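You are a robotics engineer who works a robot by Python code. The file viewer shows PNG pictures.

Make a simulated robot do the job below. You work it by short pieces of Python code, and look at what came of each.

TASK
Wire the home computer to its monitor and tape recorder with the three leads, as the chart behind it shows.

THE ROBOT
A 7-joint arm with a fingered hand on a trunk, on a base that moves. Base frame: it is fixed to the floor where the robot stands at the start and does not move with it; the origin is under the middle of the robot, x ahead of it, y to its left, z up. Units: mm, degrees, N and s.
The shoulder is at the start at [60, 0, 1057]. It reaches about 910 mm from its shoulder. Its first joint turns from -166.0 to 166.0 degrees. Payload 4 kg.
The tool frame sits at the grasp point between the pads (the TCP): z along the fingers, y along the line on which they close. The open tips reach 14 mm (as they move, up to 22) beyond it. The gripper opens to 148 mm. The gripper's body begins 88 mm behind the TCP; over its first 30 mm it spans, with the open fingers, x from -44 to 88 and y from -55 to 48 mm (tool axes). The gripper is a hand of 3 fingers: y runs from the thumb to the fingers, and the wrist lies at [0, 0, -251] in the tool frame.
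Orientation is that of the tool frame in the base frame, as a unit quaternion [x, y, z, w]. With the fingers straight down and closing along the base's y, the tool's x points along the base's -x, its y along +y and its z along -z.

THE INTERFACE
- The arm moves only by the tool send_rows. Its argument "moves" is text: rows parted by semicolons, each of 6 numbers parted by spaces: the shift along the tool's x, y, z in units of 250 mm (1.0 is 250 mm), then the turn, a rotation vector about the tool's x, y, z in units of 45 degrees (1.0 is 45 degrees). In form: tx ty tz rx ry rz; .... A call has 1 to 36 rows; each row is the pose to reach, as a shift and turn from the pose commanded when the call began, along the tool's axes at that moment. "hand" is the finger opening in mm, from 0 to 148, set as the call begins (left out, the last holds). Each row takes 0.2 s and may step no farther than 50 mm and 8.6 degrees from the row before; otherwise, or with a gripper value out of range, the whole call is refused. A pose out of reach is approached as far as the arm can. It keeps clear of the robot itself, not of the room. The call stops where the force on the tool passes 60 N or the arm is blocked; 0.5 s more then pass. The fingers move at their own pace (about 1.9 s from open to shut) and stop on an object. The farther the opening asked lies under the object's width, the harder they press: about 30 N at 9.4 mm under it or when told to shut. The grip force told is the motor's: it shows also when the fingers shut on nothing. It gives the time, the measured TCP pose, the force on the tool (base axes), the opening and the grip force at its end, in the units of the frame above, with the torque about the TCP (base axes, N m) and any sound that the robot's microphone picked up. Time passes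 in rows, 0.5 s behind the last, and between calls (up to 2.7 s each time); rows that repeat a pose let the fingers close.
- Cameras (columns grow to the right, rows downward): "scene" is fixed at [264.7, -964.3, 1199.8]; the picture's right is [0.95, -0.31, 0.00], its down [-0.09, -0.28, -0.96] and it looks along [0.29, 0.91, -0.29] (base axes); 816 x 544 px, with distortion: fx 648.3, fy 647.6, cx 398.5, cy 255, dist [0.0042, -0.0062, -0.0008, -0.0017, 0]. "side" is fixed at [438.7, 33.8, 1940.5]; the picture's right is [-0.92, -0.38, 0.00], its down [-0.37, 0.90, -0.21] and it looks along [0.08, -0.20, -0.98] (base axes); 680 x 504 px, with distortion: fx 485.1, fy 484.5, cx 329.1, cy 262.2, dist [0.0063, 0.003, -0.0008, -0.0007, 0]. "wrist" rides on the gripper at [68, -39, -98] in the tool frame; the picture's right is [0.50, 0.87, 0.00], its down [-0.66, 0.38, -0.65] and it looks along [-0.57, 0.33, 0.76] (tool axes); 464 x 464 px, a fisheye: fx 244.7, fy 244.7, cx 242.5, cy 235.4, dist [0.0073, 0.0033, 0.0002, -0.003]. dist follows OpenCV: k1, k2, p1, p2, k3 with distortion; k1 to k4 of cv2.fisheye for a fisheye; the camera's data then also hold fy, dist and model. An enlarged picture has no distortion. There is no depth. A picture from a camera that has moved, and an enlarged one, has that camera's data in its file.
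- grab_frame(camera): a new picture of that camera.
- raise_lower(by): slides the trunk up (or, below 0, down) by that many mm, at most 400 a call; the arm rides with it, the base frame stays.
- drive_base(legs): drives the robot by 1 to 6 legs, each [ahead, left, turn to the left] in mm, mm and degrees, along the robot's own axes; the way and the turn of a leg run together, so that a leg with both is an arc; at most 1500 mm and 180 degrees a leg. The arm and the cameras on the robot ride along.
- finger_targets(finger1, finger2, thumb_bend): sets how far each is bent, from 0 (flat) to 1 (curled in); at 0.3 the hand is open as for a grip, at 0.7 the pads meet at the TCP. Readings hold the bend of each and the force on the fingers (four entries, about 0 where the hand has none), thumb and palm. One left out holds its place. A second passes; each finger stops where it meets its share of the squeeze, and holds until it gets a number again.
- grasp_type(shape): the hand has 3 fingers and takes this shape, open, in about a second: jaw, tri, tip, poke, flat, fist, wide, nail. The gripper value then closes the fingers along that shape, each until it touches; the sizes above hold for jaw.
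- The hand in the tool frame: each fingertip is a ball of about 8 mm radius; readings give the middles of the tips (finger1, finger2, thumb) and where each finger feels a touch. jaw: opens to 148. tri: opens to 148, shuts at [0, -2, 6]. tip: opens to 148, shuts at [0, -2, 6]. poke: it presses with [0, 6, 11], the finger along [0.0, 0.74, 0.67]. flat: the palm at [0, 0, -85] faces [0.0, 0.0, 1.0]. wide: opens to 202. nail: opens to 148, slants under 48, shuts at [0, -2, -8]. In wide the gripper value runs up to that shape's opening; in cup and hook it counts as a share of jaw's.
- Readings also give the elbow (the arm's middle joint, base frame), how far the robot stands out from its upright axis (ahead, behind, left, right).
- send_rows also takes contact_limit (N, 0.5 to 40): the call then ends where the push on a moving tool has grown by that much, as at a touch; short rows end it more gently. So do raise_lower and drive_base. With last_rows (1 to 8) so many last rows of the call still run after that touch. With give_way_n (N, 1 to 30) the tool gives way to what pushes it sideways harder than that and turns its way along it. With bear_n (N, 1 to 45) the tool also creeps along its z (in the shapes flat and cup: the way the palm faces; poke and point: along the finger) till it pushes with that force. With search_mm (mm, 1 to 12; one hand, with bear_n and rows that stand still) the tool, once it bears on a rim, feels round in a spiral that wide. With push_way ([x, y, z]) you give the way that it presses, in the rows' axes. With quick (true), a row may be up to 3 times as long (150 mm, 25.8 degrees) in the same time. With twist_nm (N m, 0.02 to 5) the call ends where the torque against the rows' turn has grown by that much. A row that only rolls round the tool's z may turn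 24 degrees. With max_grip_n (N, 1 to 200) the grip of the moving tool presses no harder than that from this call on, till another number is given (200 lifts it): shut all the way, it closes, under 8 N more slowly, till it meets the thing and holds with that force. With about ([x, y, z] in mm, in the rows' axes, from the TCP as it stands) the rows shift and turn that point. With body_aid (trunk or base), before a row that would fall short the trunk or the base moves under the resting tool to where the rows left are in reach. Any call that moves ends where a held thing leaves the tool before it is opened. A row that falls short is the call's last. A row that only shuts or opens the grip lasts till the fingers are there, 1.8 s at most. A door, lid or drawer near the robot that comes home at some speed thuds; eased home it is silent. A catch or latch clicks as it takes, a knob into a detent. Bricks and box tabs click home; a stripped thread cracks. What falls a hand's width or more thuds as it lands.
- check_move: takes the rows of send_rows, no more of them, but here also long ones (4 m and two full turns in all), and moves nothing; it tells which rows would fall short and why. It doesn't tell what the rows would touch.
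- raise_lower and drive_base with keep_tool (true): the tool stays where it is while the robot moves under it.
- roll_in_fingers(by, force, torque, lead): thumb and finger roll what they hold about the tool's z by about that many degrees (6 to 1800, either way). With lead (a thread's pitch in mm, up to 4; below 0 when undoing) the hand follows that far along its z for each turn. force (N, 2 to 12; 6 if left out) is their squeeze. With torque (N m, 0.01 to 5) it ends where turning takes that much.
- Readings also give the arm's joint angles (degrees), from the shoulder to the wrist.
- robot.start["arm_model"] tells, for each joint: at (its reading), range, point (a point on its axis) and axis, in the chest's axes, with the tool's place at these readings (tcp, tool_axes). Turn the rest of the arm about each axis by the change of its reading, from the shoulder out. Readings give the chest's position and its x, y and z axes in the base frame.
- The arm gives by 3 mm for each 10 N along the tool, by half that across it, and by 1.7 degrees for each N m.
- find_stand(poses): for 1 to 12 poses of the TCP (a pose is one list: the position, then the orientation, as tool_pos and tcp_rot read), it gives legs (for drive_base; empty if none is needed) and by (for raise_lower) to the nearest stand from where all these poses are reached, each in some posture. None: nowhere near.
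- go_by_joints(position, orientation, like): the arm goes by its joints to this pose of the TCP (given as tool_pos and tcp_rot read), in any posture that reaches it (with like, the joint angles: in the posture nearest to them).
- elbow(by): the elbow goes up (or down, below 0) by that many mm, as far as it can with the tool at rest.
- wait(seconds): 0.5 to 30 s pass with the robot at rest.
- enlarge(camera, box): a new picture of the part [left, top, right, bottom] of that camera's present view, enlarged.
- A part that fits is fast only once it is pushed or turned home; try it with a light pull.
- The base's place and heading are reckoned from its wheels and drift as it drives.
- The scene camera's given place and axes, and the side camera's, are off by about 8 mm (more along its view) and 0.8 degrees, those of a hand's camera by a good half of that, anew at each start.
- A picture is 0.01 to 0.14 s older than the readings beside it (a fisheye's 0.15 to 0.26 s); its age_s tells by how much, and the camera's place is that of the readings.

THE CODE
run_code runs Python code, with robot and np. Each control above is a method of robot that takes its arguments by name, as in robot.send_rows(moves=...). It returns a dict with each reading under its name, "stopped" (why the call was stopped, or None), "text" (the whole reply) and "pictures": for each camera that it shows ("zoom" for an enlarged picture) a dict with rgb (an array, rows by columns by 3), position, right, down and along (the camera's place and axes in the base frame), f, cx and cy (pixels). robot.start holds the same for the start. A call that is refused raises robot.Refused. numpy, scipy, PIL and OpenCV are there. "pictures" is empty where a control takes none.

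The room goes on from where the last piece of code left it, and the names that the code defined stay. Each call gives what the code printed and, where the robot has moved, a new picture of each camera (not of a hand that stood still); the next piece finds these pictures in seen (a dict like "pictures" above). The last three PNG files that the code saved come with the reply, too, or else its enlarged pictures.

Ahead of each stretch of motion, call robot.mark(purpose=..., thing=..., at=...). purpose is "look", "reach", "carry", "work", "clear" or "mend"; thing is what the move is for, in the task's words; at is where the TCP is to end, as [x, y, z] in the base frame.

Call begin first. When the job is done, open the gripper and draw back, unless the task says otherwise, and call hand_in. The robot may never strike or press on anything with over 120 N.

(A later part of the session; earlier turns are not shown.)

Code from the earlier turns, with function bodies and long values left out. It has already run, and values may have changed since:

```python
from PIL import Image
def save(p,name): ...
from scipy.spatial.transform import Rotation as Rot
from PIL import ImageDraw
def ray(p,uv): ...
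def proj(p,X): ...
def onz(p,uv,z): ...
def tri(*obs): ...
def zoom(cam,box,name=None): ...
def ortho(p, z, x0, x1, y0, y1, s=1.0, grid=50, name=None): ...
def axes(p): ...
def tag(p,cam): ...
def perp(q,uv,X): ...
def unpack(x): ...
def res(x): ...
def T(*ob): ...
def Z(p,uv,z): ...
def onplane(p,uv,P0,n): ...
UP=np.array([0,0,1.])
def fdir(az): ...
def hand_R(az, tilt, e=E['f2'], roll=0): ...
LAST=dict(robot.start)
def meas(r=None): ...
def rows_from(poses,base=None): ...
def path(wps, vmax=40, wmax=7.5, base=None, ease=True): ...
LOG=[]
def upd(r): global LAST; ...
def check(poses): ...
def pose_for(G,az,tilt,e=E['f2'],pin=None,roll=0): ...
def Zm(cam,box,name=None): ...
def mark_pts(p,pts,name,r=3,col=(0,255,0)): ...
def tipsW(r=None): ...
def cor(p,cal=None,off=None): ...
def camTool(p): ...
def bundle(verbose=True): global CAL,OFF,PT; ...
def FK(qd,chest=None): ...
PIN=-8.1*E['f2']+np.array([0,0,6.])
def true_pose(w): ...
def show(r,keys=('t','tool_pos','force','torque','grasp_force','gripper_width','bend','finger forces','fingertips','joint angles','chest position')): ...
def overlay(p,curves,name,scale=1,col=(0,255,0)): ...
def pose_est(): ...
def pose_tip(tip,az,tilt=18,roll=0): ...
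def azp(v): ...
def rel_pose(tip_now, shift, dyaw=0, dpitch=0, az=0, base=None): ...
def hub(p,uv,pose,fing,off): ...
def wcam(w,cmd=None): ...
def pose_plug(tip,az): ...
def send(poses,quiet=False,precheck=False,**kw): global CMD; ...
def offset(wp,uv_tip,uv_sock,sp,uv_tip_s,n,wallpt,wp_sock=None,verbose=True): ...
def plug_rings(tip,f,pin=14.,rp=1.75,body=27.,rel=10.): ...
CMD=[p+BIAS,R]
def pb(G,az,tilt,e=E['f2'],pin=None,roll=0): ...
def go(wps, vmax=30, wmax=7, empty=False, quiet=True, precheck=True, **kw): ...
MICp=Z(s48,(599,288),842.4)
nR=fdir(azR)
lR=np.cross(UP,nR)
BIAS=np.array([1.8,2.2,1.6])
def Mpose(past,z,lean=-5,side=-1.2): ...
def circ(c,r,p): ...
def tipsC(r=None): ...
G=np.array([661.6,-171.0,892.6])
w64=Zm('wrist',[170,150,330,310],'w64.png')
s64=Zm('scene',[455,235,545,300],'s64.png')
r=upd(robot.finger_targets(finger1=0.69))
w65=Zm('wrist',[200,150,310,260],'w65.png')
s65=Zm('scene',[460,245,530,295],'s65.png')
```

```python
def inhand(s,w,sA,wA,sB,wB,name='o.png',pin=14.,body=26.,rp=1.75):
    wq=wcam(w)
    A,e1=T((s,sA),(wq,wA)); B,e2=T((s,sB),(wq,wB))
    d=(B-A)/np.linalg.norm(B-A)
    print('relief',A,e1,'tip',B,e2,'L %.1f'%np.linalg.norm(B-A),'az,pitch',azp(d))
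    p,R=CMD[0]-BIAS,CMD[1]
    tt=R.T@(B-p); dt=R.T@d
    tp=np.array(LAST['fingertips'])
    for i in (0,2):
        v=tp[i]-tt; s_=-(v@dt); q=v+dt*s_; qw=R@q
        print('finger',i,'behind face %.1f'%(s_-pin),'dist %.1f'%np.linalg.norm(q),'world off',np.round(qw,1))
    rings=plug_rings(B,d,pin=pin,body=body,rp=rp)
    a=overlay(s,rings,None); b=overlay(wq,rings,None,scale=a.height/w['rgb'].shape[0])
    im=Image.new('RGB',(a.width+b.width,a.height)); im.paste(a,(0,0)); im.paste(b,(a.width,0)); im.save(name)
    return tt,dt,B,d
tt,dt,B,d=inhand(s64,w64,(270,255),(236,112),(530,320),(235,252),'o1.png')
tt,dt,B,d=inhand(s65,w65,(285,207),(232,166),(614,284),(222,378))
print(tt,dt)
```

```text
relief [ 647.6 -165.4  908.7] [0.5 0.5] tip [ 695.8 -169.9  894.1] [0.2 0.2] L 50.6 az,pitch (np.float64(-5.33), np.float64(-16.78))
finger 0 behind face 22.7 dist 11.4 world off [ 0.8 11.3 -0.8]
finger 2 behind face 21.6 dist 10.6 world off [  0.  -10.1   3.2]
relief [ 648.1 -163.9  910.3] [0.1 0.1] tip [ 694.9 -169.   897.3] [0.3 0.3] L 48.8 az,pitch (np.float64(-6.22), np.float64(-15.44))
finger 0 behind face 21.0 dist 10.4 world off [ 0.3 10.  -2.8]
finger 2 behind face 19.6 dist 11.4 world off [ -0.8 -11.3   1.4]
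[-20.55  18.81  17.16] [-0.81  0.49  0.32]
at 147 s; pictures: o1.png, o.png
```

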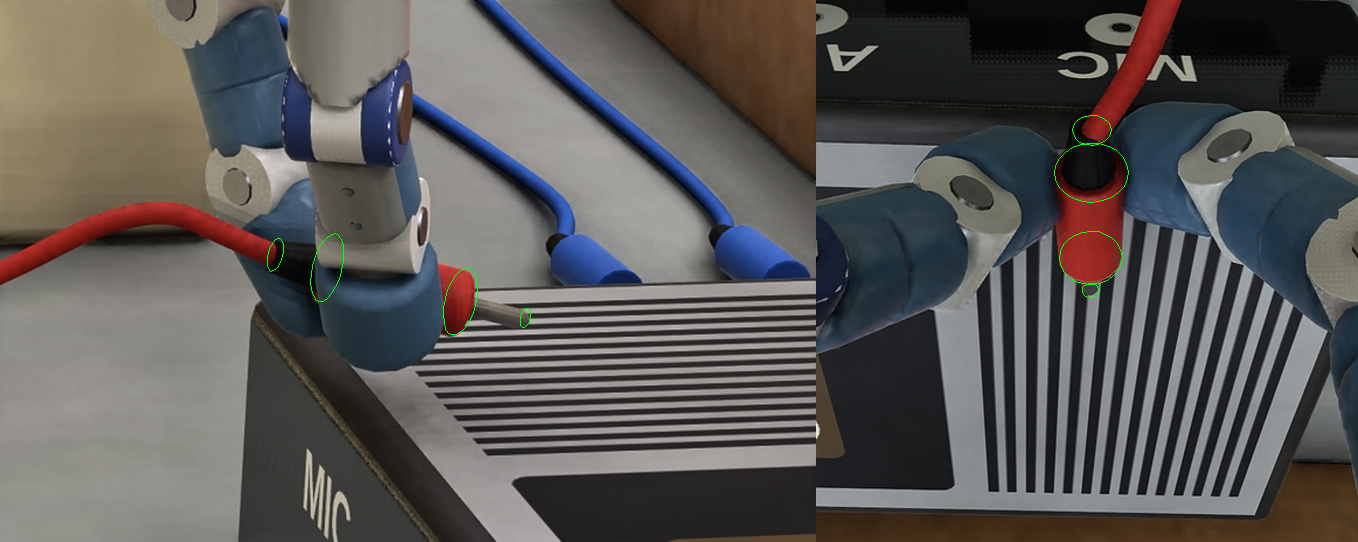

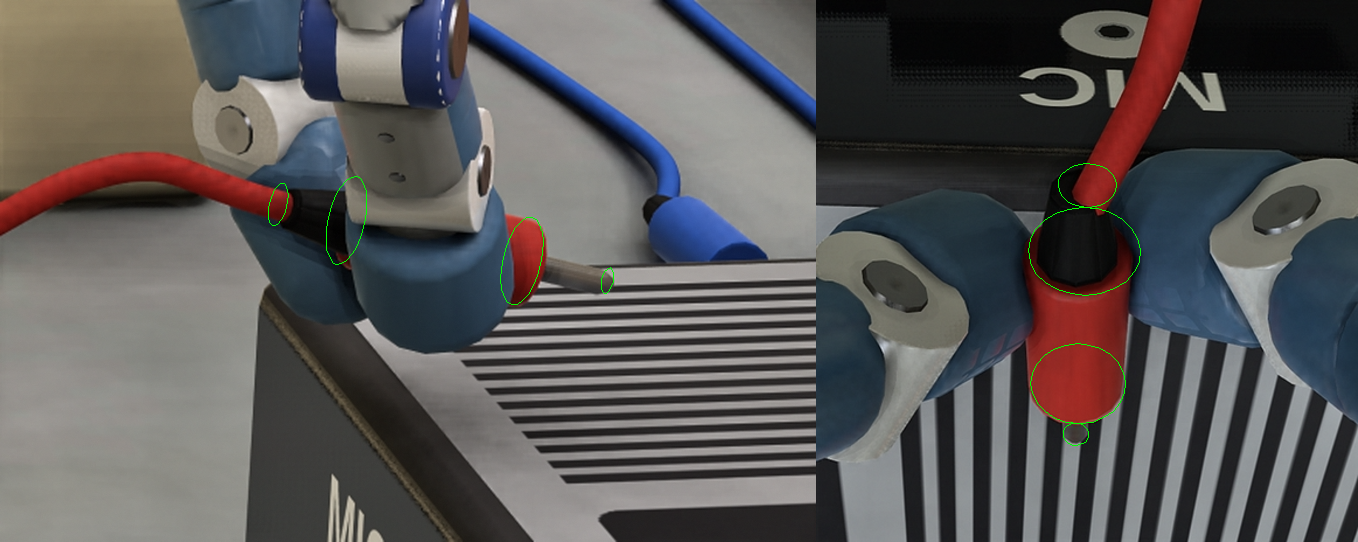

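```python
tt,dt,B,d=inhand(s65,w65,(285,207),(224,166),(614,284),(222,378))
def aim(tt,dt,tip,az,pitch=0,R0=None):
    # pose (commanded) that puts the in-hand tip at 'tip' with the plug's axis at az/pitch, by the least turn about UP and the plug's left
    R=CMD[1] if R0 is None else R0
    a0,p0=azp(R@dt); left=np.cross(UP,fdir(a0))
    R2=Rot.from_rotvec(np.radians(az-a0)*UP).as_matrix()@Rot.from_rotvec(-np.radians(pitch-p0)*left).as_matrix()@R
    return np.array(tip,float)-R2@tt+BIAS,R2
M=np.array(MICp)
wps=[aim(tt,dt,M-3*nR+[0,0,57],-8,-8),aim(tt,dt,M-10*nR+[0,0,42],-9.5,-3),aim(tt,dt,M-8*nR+[0,0,18],-9.5,0),aim(tt,dt,M-7*nR+[0,0,4],-9.5,0)]
for w in wps: print(np.round(w[0],1),np.degrees(np.arccos(-w[1][2,2])))
robot.mark(purpose='carry',thing='red lead plug to recorder MIC',at=list(np.round(wps[-1][0]-BIAS,1)))
r=send(path(wps,vmax=7,wmax=2.5),precheck=True,contact_limit=4)
w66=Zm('wrist',[200,150,310,260],'w66.png')
s66=Zm('scene',[435,280,505,330],'s66.png')
print(tipsW())
```

```text
relief [ 647.7 -164.8  910.6] [0.2 0.2] tip [ 694.9 -169.   897.3] [0.3 0.3] L 49.2 az,pitch (np.float64(-5.08), np.float64(-15.68))
finger 0 behind face 20.8 dist 11.1 world off [ 0.1 10.7 -2.9]
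finger 2 behind face 19.8 dist 10.8 world off [ -0.6 -10.7   1.2]
[ 630.  -162.6  912.8] 10.67878593954505
[ 622.2 -160.5  895.1] 15.678632634162165
[ 623.8 -160.8  869.5] 18.678579369558875
[ 624.7 -160.9  855.5] 18.678579369558875
t 152.0 | tool_pos [622.6, -164.4, 853.8] | force [0.1, 0.3, 0.2] | torque [0.02, 0.02, 0.0] | grasp_force 0.1 | gripper_width 0.1 | bend [0.69, 0.03, 0.71] | finger forces [0.0, 0.0, 0.1, 0.0, 0.0, 0.0] | fingertips [[9.0, 3.9, 6.1], [-96.1, 56.2, -13.6], [-0.1, -8.2, 6.2]] | joint angles [11.5, 35.8, 8.7, 103.3, -18.2, 23.4, -37.8] | chest position [19.4, -111.2, 1057.3]
    stopped in row 17: the held thing left the tool; the commanded pose is now the measured one
   meas-cmd [-1.8 -2.2 -1.6] [0. 0. 0.]
[[ 620.7  -155.95  846.16]
 [ 721.54 -184.14  902.78]
 [ 619.42 -171.03  846.61]]
at 153 s; pictures: scene, wrist, side, o.png, w66.png, s66.png
```

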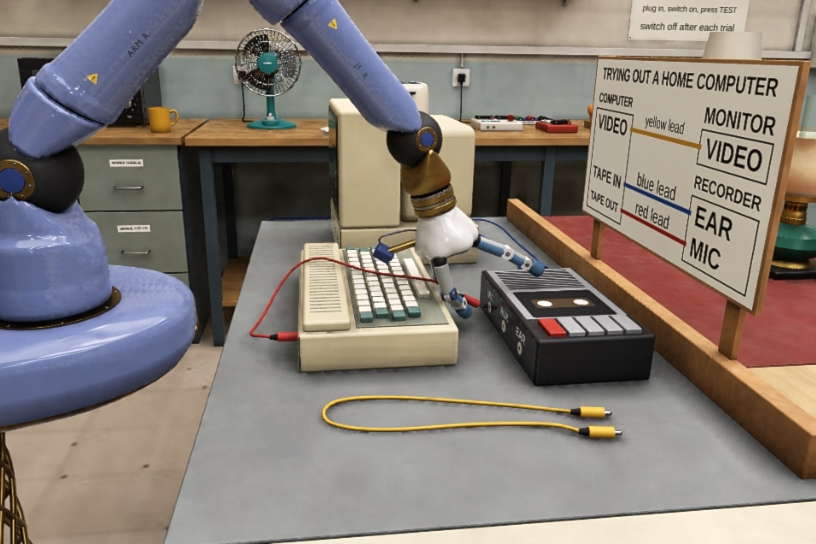

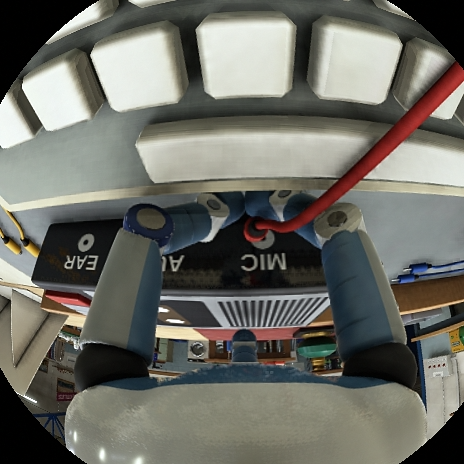

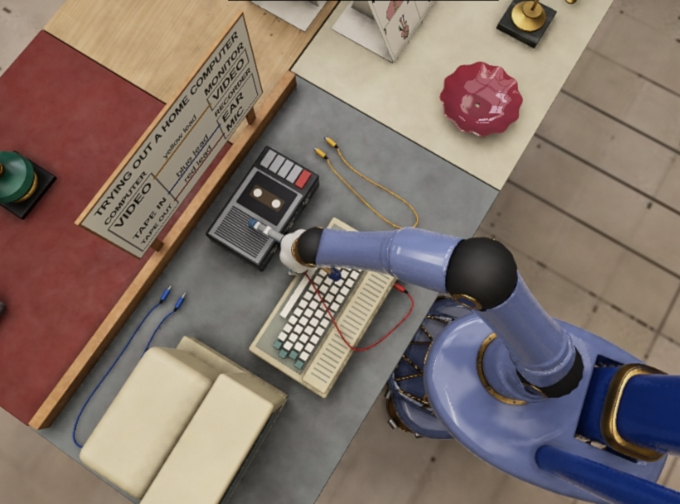

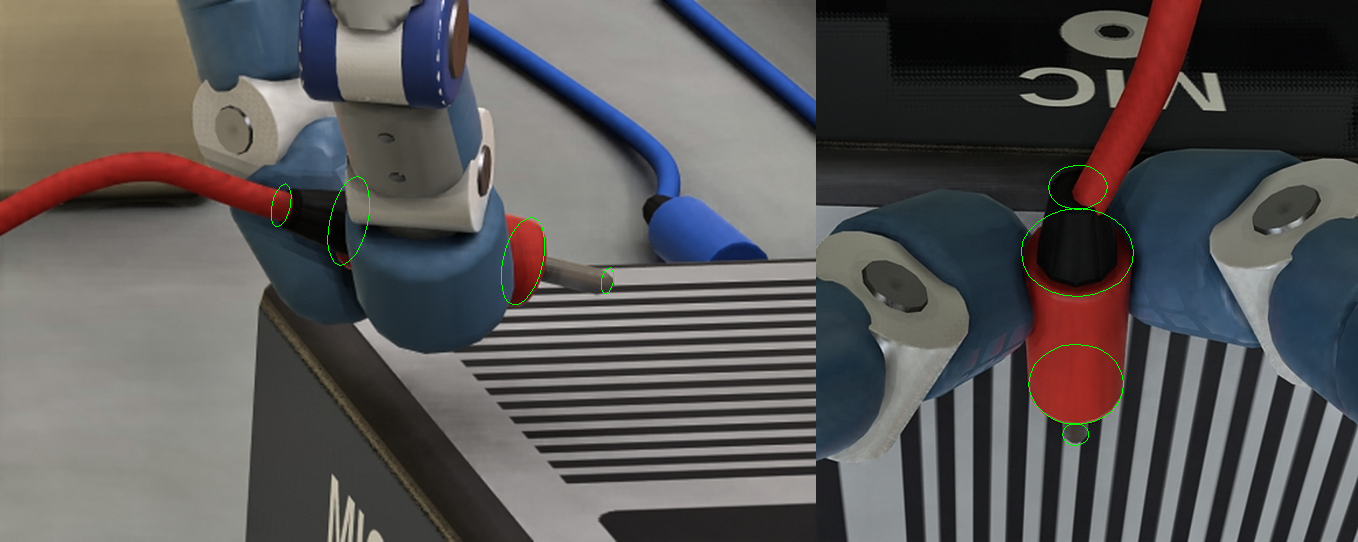

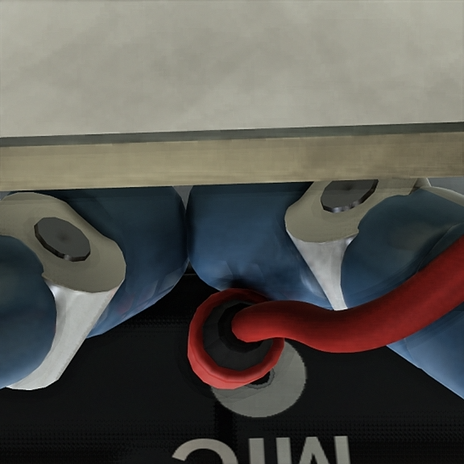

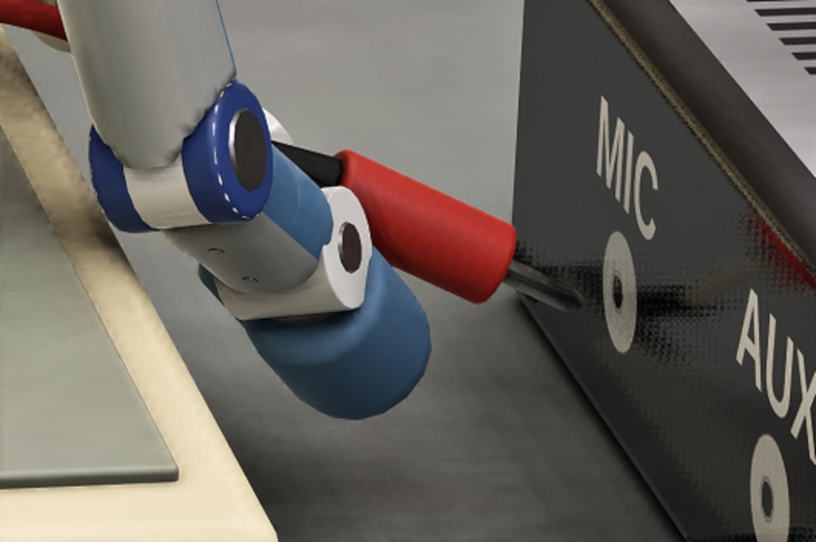

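```python
s67=Zm('scene',[360,230,520,340],'s67.png')
c67=Zm('side',[240,220,360,320],'c67.png')
w67=Zm('wrist',[120,60,440,380],'w67.png')
print(proj(cor(s67),np.array([cor(wcam(w67))['position']])), cor(wcam(w67))['position'])
print(T((s66,(344,183)),(wcam(w66),(236,335))))
for i in (35,36,46,47,50,52): print(LOG[i]['fingertips'],[x for x in LOG[i]['text'].split('\n') if x.startswith('touch')])
```

```text
[[186.6  138.19]] [ 520.92 -144.35  923.31]
(array([ 622.7, -157.9,  859.7]), array([0.4, 0.4]))
[[10.3, 6.6, -8.1], [-9.1, 5.3, -8.9], [0.8, -12.8, -7.7]] ['touch: [[7.5, 1.5, -3.1], [-3.7, 2.0, -6.0], [3.5, -10.0, -4.5]]']
[[10.3, 6.6, -8.1], [-9.1, 5.3, -8.9], [0.8, -12.8, -7.7]] ['touch: [[8.2, 1.0, -3.1], [-3.6, 1.7, -6.1], [3.4, -9.3, -4.3]]']
[[9.0, 8.5, -8.1], [-97.0, 55.3, -14.2], [-0.4, -11.6, -9.1]] ['touch: [[7.4, 2.2, -5.8], -, [3.0, -7.1, -7.0]]']
[[7.9, 8.1, -8.3], [-97.0, 55.3, -14.2], [-0.4, -11.6, -9.1]] ['touch: [[6.7, 2.5, -4.5], -, [3.5, -8.1, -5.2]]']
[[7.9, 8.1, -8.3], [-97.0, 55.3, -14.2], [-0.4, -11.6, -9.1]] ['touch: [[6.9, 1.5, -4.2], -, [2.9, -7.8, -5.2]]']
[[11.4, 5.8, -8.6], [-97.0, 55.3, -14.2], [0.0, -12.4, -8.6]] ['touch: [[8.7, -0.7, -6.0], -, [4.3, -9.1, -3.6]]']
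at 153 s; pictures: s67.png, c67.png, w67.png
```

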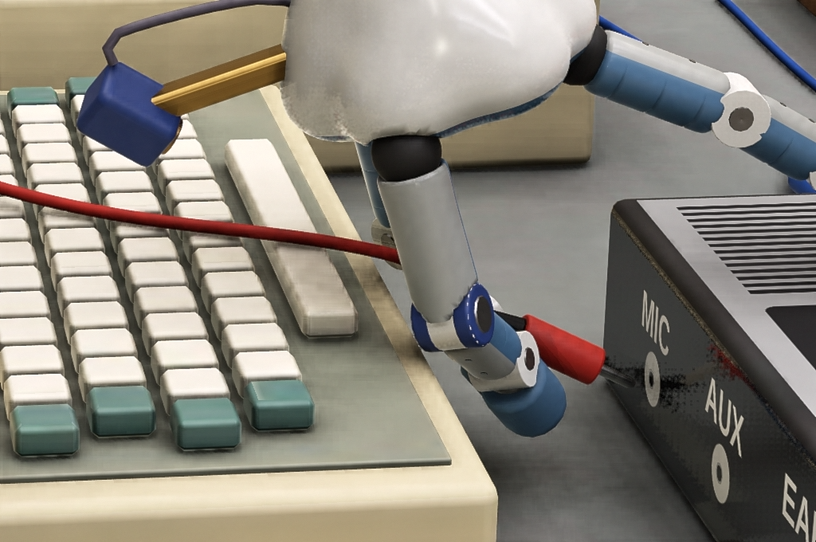

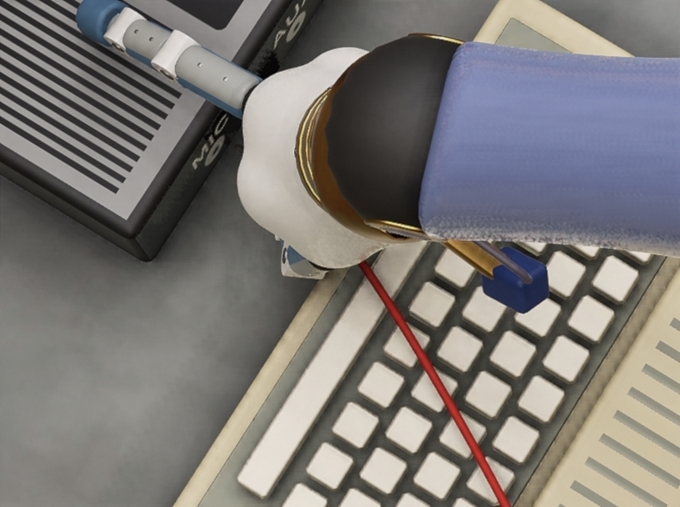

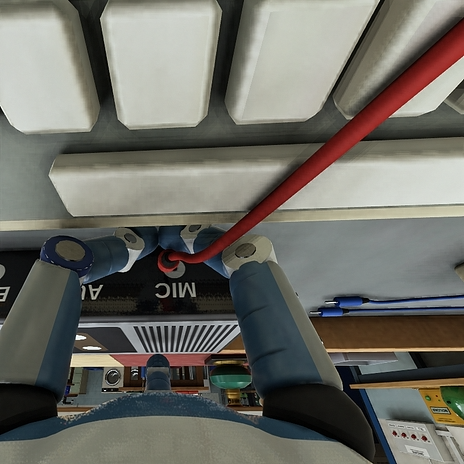

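```python
robot.mark(purpose='mend',thing='red lead plug',at=list(np.round(meas()[0],1)))
r=upd(robot.finger_targets(finger1=0.625,thumb_bend=0.625)); show(r)
w68=Zm('wrist',[200,150,310,260],'w68.png')
s68=Zm('scene',[435,280,505,330],'s68.png')
```

```text
t 154.0 | tool_pos [624.7, -163.4, 856.1] | force [3.5, -1.1, 3.9] | torque [-0.12, 0.24, 0.16] | grasp_force 3.0 | gripper_width 29.3 | bend [0.62, 0.03, 0.6] | finger forces [0.1, 0.0, 0.0, 0.0, 5.4, 0.0] | fingertips [[19.5, 11.2, 5.7], [-96.1, 56.2, -13.6], [0.1, -27.4, 6.6]] | joint angles [11.4, 35.9, 8.8, 102.7, -18.2, 24.3, -38.1] | chest position [19.5, -111.2, 1057.4]
    mean force: [2.36, 0.48, 1.49]
    touch: [-, -, [7.0, -53.0, -28.0]]
at 154 s; pictures: scene, wrist, side, w68.png, s68.png
```

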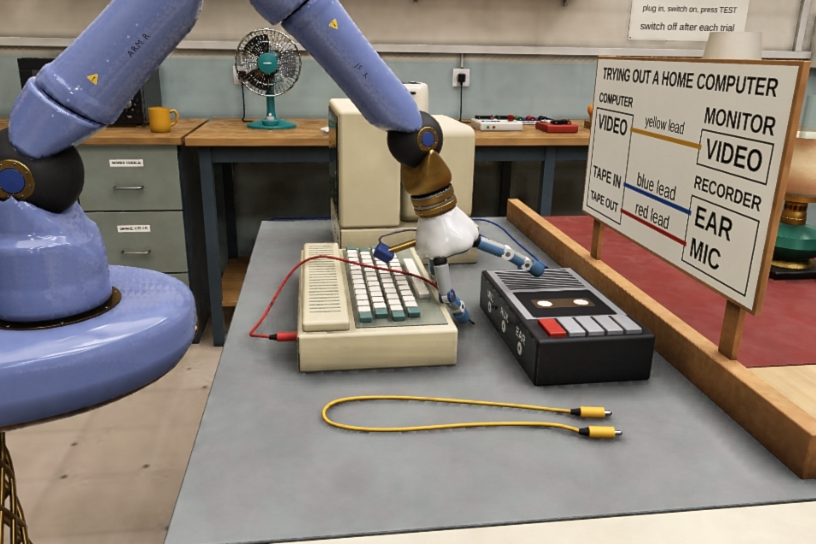

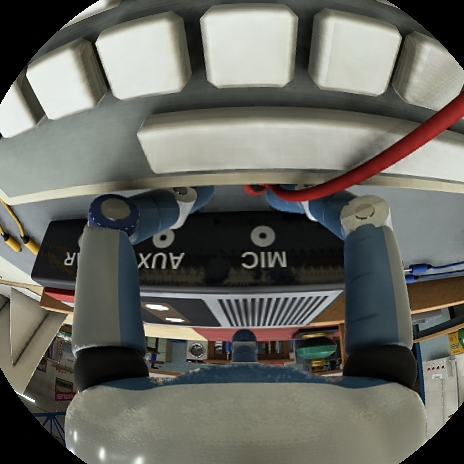

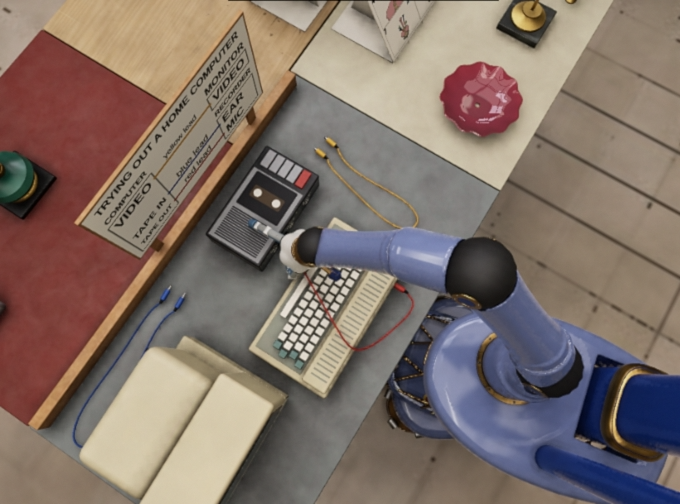

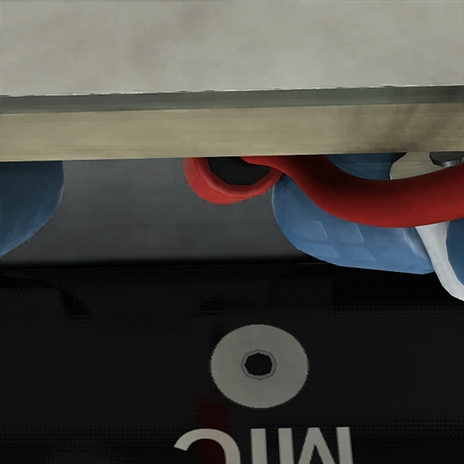

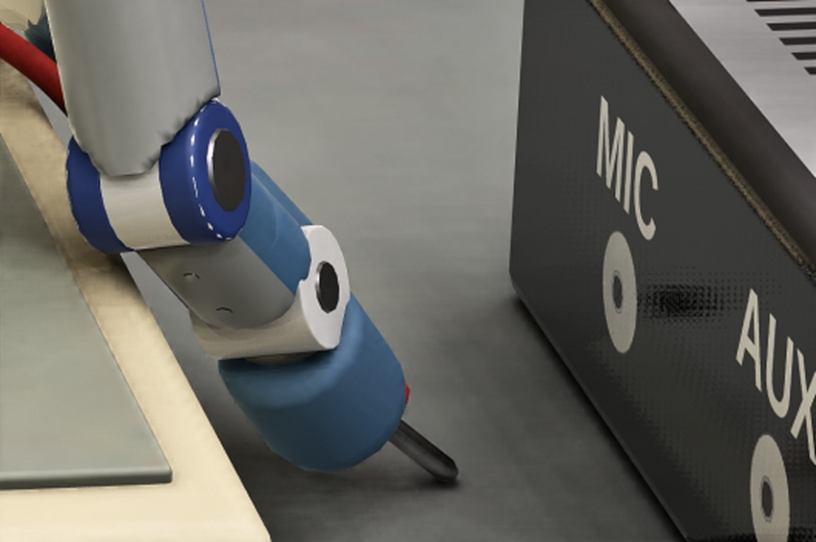

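```python
p,R=CMD
robot.mark(purpose='mend',thing='red lead plug',at=list(np.round(p-BIAS+5*nR+[0,0,1],1)))
r=send(path([(p+5*nR+np.array([0,0,1]),R)],vmax=3))
print(tipsW())
w69=Zm('wrist',[200,150,310,260],'w69.png')
s69=Zm('scene',[430,285,500,335],'s69.png')
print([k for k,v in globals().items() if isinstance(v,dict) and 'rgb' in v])
```

```text
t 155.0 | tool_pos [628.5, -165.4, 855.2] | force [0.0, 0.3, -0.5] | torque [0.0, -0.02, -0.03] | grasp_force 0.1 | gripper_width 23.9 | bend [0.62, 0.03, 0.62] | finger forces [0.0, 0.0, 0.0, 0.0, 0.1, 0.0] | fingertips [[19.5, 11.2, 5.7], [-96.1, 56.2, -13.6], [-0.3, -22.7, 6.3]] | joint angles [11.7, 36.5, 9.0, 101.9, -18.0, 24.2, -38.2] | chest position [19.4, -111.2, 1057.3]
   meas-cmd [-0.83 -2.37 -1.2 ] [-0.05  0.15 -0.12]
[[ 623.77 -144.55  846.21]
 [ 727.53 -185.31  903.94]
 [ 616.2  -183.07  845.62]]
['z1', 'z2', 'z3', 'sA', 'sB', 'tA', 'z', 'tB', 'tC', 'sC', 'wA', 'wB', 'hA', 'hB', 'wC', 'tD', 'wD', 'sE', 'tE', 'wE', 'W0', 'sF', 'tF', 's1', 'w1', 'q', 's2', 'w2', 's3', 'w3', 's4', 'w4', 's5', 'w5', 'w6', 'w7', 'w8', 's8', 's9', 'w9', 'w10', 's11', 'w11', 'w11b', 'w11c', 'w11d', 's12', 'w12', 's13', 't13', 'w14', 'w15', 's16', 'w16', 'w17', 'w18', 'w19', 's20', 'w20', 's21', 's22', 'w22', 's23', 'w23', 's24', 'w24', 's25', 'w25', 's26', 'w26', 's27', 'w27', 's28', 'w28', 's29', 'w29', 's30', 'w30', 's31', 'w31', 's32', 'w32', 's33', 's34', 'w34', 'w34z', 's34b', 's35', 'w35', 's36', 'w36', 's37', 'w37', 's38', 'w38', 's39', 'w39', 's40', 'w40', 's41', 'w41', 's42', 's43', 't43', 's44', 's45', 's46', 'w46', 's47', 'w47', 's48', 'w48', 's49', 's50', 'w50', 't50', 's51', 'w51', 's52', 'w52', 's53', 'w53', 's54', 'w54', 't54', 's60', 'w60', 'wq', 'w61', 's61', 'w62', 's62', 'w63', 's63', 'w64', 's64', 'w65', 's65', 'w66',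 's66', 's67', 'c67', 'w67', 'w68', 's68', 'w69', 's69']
at 155 s; pictures: scene, wrist, side, w69.png, s69.png
```

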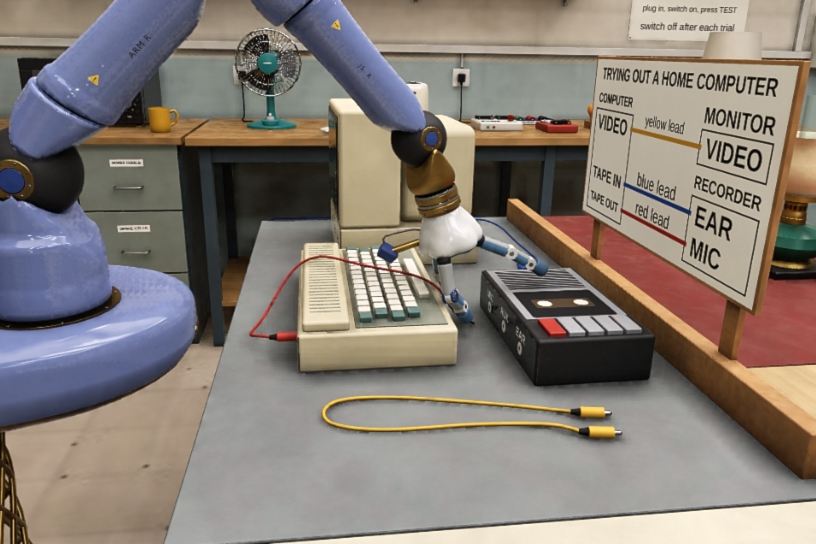

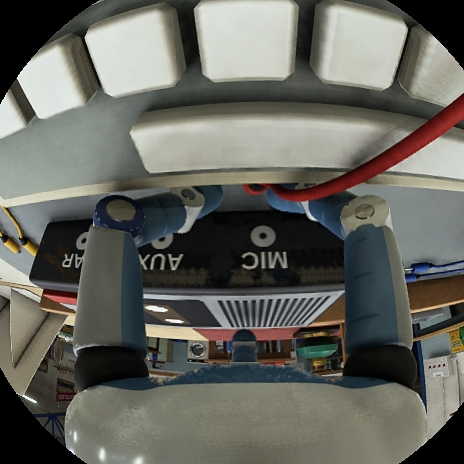

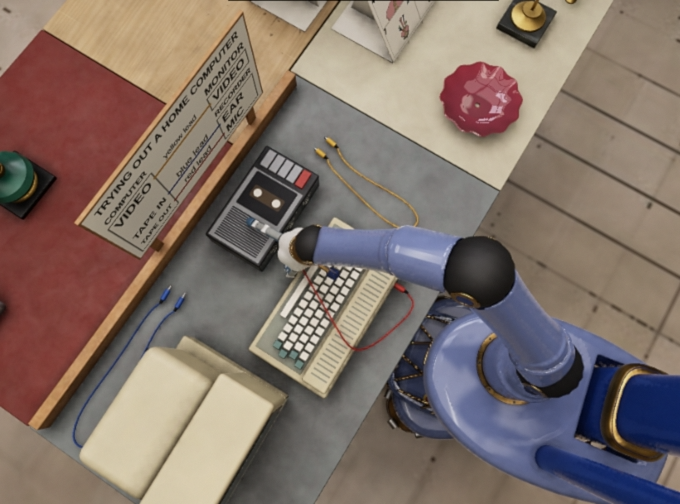

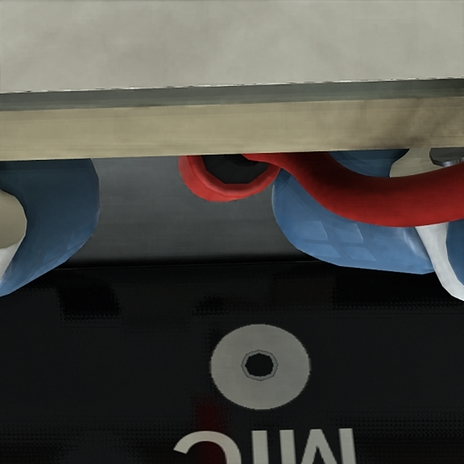

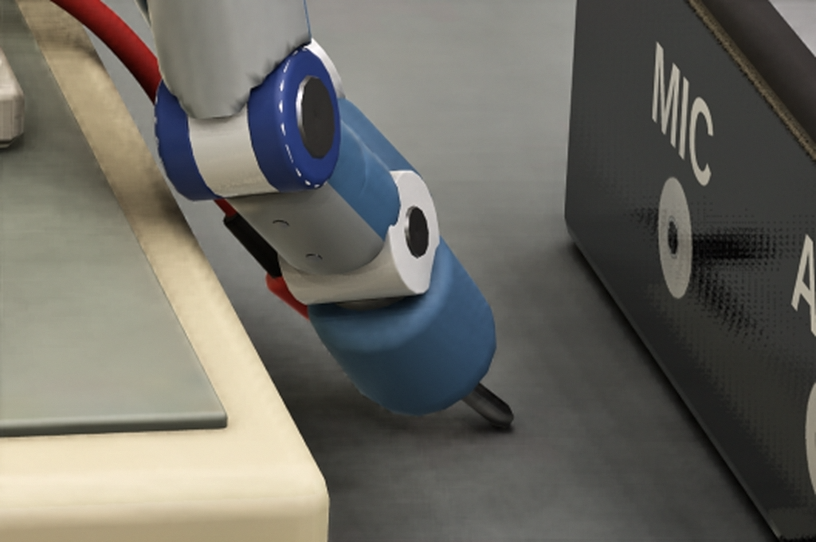

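```python
def sheet(names,name,h=360,cols=4):
    ims=[]
    for n in names:
        im=Image.fromarray(np.asarray(globals()[n]['rgb']).astype(np.uint8)); im=im.resize((int(im.width*h/im.height),h),Image.LANCZOS)
        ImageDraw.Draw(im).text((4,4),n,fill=(255,255,0)); ims.append(im)
    rows=[ims[i:i+cols] for i in range(0,len(ims),cols)]
    W=max(sum(i.width for i in r) for r in rows)
    out=Image.new('RGB',(W,h*len(rows)))
    for j,r in enumerate(rows):
        x=0
        for i in r: out.paste(i,(x,j*h)); x+=i.width
    out.save(name)
sheet(['s25','w25','s26','w26','s27','w27','s28','w28','s29','w29','s30','w30'],'a.png')
sheet(['s31','w31','s32','w32','s34','w34','s35','w35','s36','w36','s37','w37'],'b.png')
```

```text
at 155 s; pictures: a.png, b.png
```

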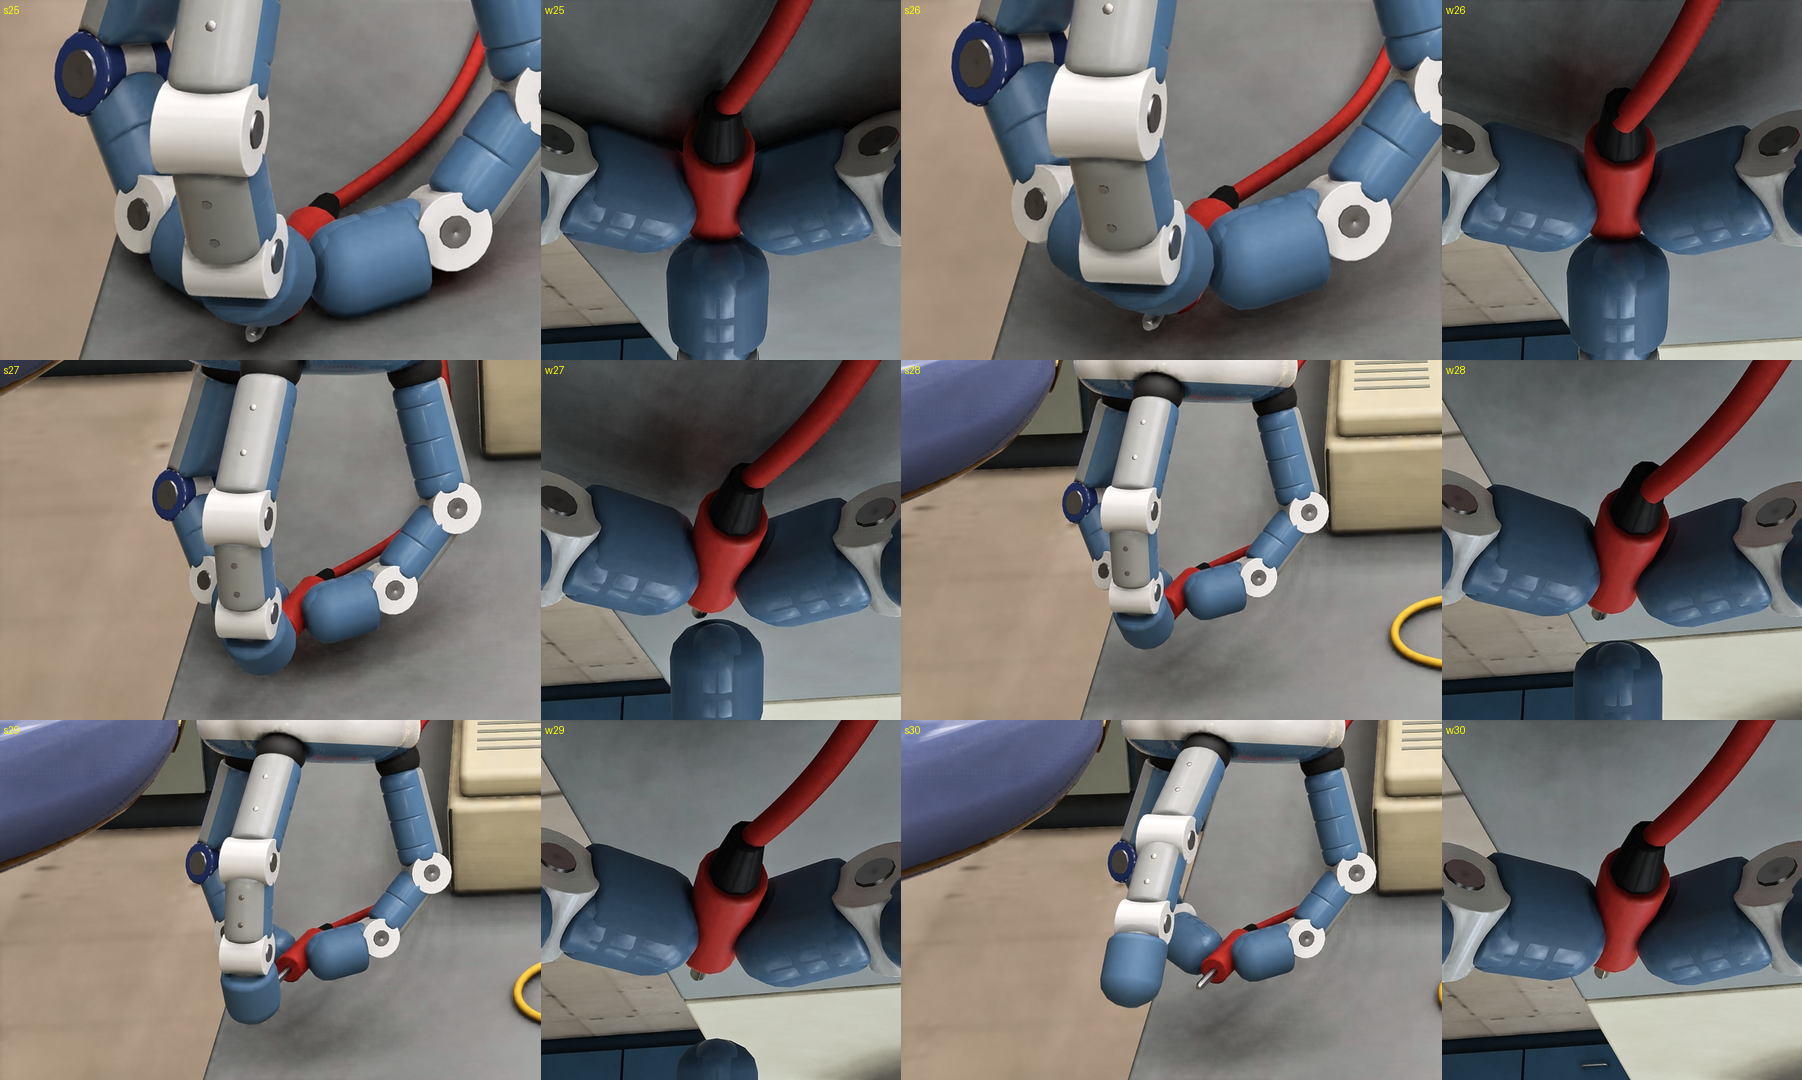

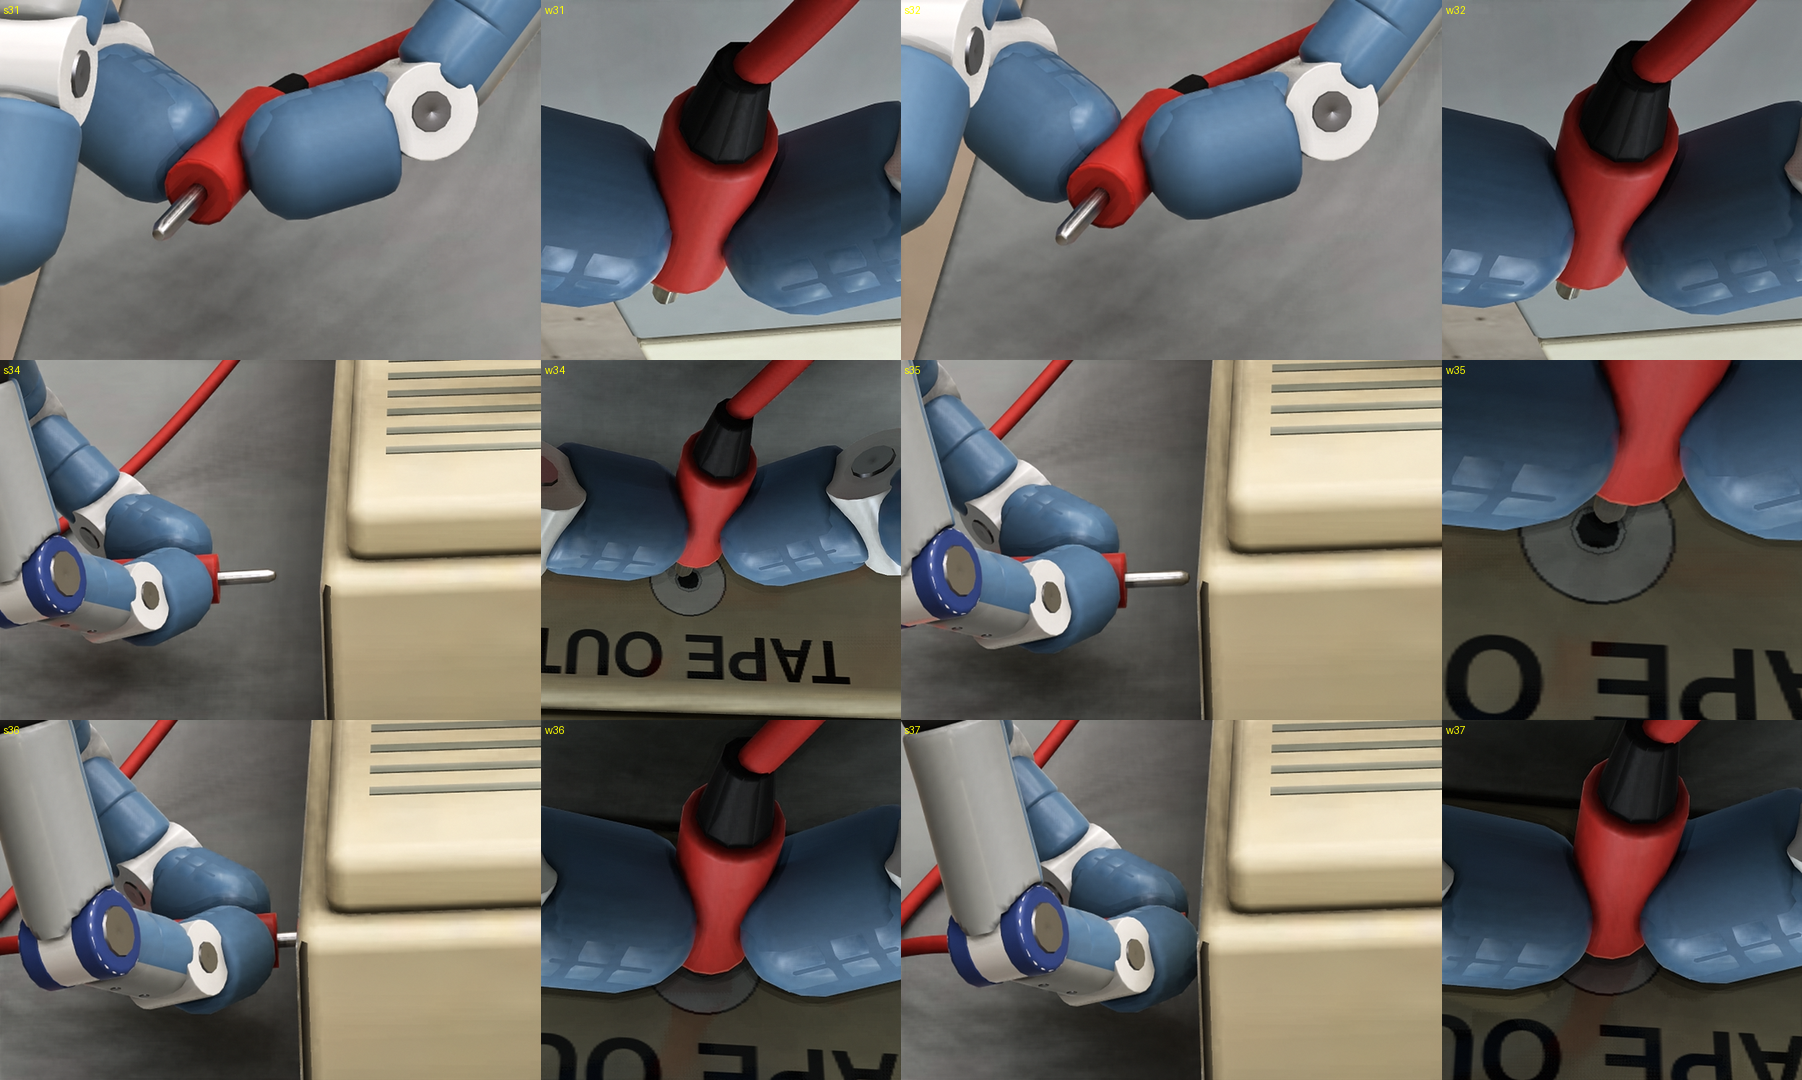

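```python
def fitplug(obs,x0,pin=14.,zfix=None):
    # obs: list of (pic,uv,s) with s = distance behind the tip; x = tip(3), az, pitch
    from scipy.optimize import least_squares
    def dirv(x): a,p=np.radians(x[3:5]); return np.array([np.cos(a)*np.cos(p),np.sin(a)*np.cos(p),np.sin(p)])
    def res(x):
        out=[]
        for pic,uv,s in obs:
            o,dd=ray(cor(pic),uv); X=x[:3]-dirv(x)*s; v=X-o; out+=list(v-dd*(v@dd))
        if zfix is not None: out.append(x[2]-zfix)
        return out
    s=least_squares(res,x0); return s.x[:3],dirv(s.x),np.round(s.fun,1)
wq=wcam(w69)
B,d,e=fitplug([(s69,(505,418),1.75),(s69,(231,218),50),(wq,(229,158),40)],[636,-162,821,-10,-45],zfix=820.2)
print(B,azp(d),e)
rings=plug_rings(B,d,body=26)
a=overlay(s69,rings,None); b=overlay(wq,rings,None,scale=542/464)
im=Image.new('RGB',(816+542,542)); im.paste(a,(0,0)); im.paste(b,(816,0)); im.save('o.png')
for s in (24,26,28,30,34): print(s,B-d*s)
print('closed pinch now',CMD[0]-BIAS+CMD[1]@PIN, meas()[0]+meas()[1]@PIN)
```

```text
[ 638.91 -167.57  819.67] (np.float64(-19.51), np.float64(-37.67)) [ 0.8 -0.1  0.6  1.1  0.4  2.  -1.9 -0.3 -2.1 -0.5]
24 [ 621.01 -161.23  834.33]
26 [ 619.51 -160.7   835.56]
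28 [ 618.02 -160.17  836.78]
30 [ 616.53 -159.64  838.  ]
34 [ 613.55 -158.58  840.44]
closed pinch now [ 621.94 -164.06  846.5 ] [ 622.89 -164.22  846.91]
at 155 s; pictures: o.png
```

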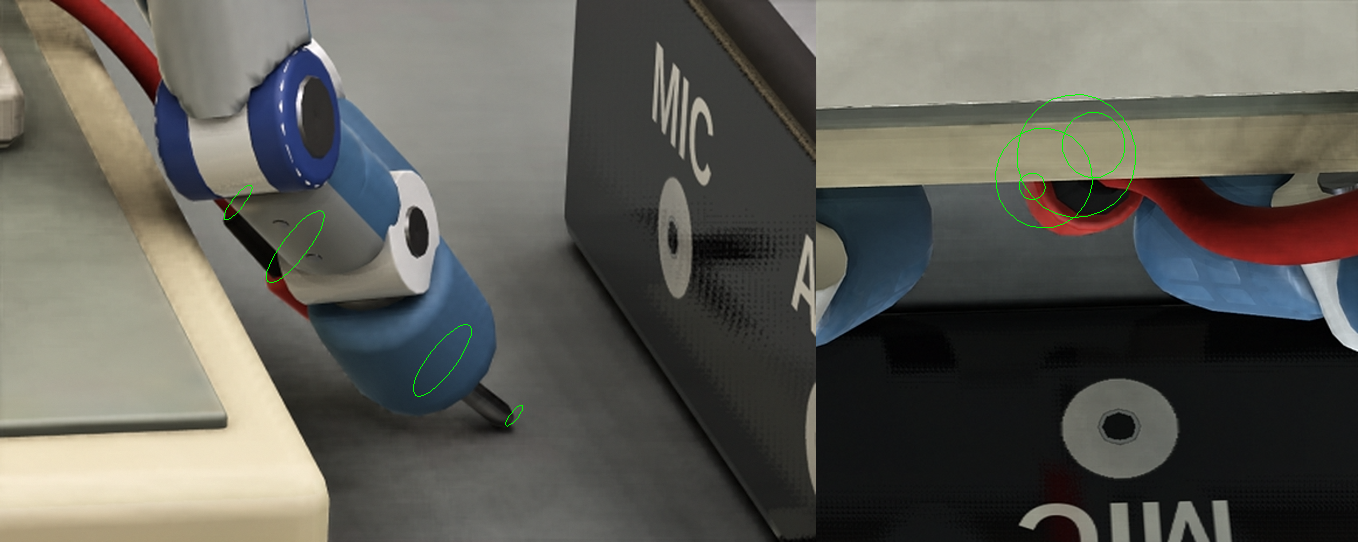

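```python
print('MIC seen',T((s69,(673,241)),(wq,(259,364))),MICp)
B,d,e=fitplug([(s69,(505,418),1.75),(s69,(233,215),50),(wq,(229,150),40),(wq,(224,159),14)],[636,-162,821,-10,-45])
print(B,azp(d),e)
rings=plug_rings(B,d,body=26)
tp=tipsC()
a=overlay(s69,rings+[circ(tp[0],8.4,s69),circ(tp[2],8.4,s69)],None); b=overlay(wq,rings+[circ(tp[0],8.4,wq),circ(tp[2],8.4,wq)],None,scale=542/464)
im=Image.new('RGB',(816+542,542)); im.paste(a,(0,0)); im.paste(b,(816,0)); im.save('o.png')
for s in (24,26,28,30,34): print(s,B-d*s)
```

```text
MIC seen (array([ 664.1, -160.4,  841.7]), array([1.3, 1.3])) [ 661.7 -164.5  842.4]
[ 640.63 -162.81  818.31] (np.float64(-11.91), np.float64(-38.69)) [ 0.6  0.4  1.3  1.6 -0.2  1.  -1.2  0.3 -1.3 -0.9 -0.5 -0.9]
24 [ 622.3  -158.94  833.32]
26 [ 620.77 -158.62  834.57]
28 [ 619.24 -158.3   835.82]
30 [ 617.71 -157.98  837.07]
34 [ 614.66 -157.33  839.57]
at 155 s; pictures: o.png
```

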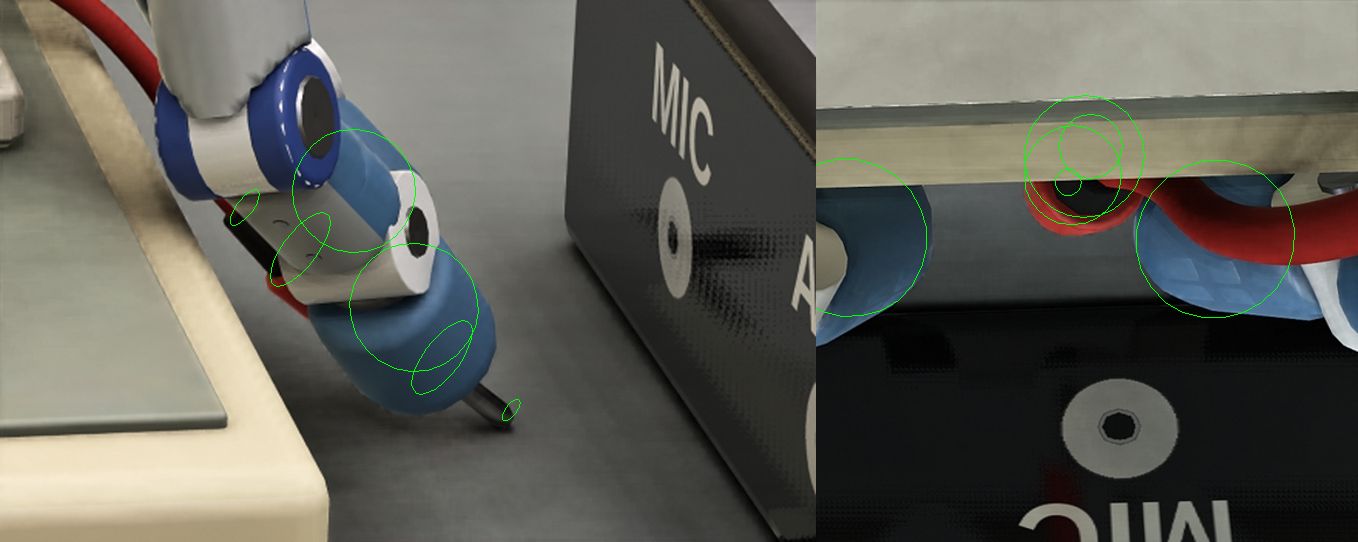

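```python
g0=CMD[0]-BIAS+CMD[1]@PIN
G=g0+5*lR+0.5*nR+np.array([0,0,-9.5]); print(G)
robot.mark(purpose='mend',thing='red lead plug',at=list(np.round(pose_for(G,-11,18.7)[0],1)))
r=send(path([pb(g0+4*lR+0.5*nR+np.array([0,0,-3]),-12,18.7),pb(G,-11,18.7)],vmax=3,wmax=1.5),contact_limit=3)
print(tipsW())
w70=Zm('wrist',[200,150,310,260],'w70.png')
s70=Zm('scene',[430,285,500,335],'s70.png')
```

```text
[ 623.26 -159.21  837.  ]
t 156.6 | tool_pos [629.9, -159.2, 848.1] | force [1.3, 0.2, 0.3] | torque [-0.06, 0.04, 0.03] | grasp_force 0.8 | gripper_width 24.3 | bend [0.62, 0.03, 0.62] | finger forces [0.0, 0.0, 0.0, 0.0, 1.3, 0.0] | fingertips [[19.5, 11.2, 5.7], [-96.1, 56.2, -13.6], [-0.3, -22.7, 6.3]] | joint angles [10.5, 37.3, 8.4, 101.7, -18.4, 23.8, -37.2] | chest position [19.5, -111.2, 1057.3]
    touch: [-, -, [6.7, -56.6, -36.7]]
    stopped in row 6: the force on the tool changed by as much as was asked; the commanded pose now lies on the row's line, as far along as the tool got
   meas-cmd [-0.79 -1.05 -1.58] [-0.03 -0.06 -0.45]
[[ 625.11 -138.38  839.07]
 [ 729.02 -178.78  896.78]
 [ 617.63 -176.92  838.57]]
at 157 s; pictures: scene, wrist, side, w70.png, s70.png
```

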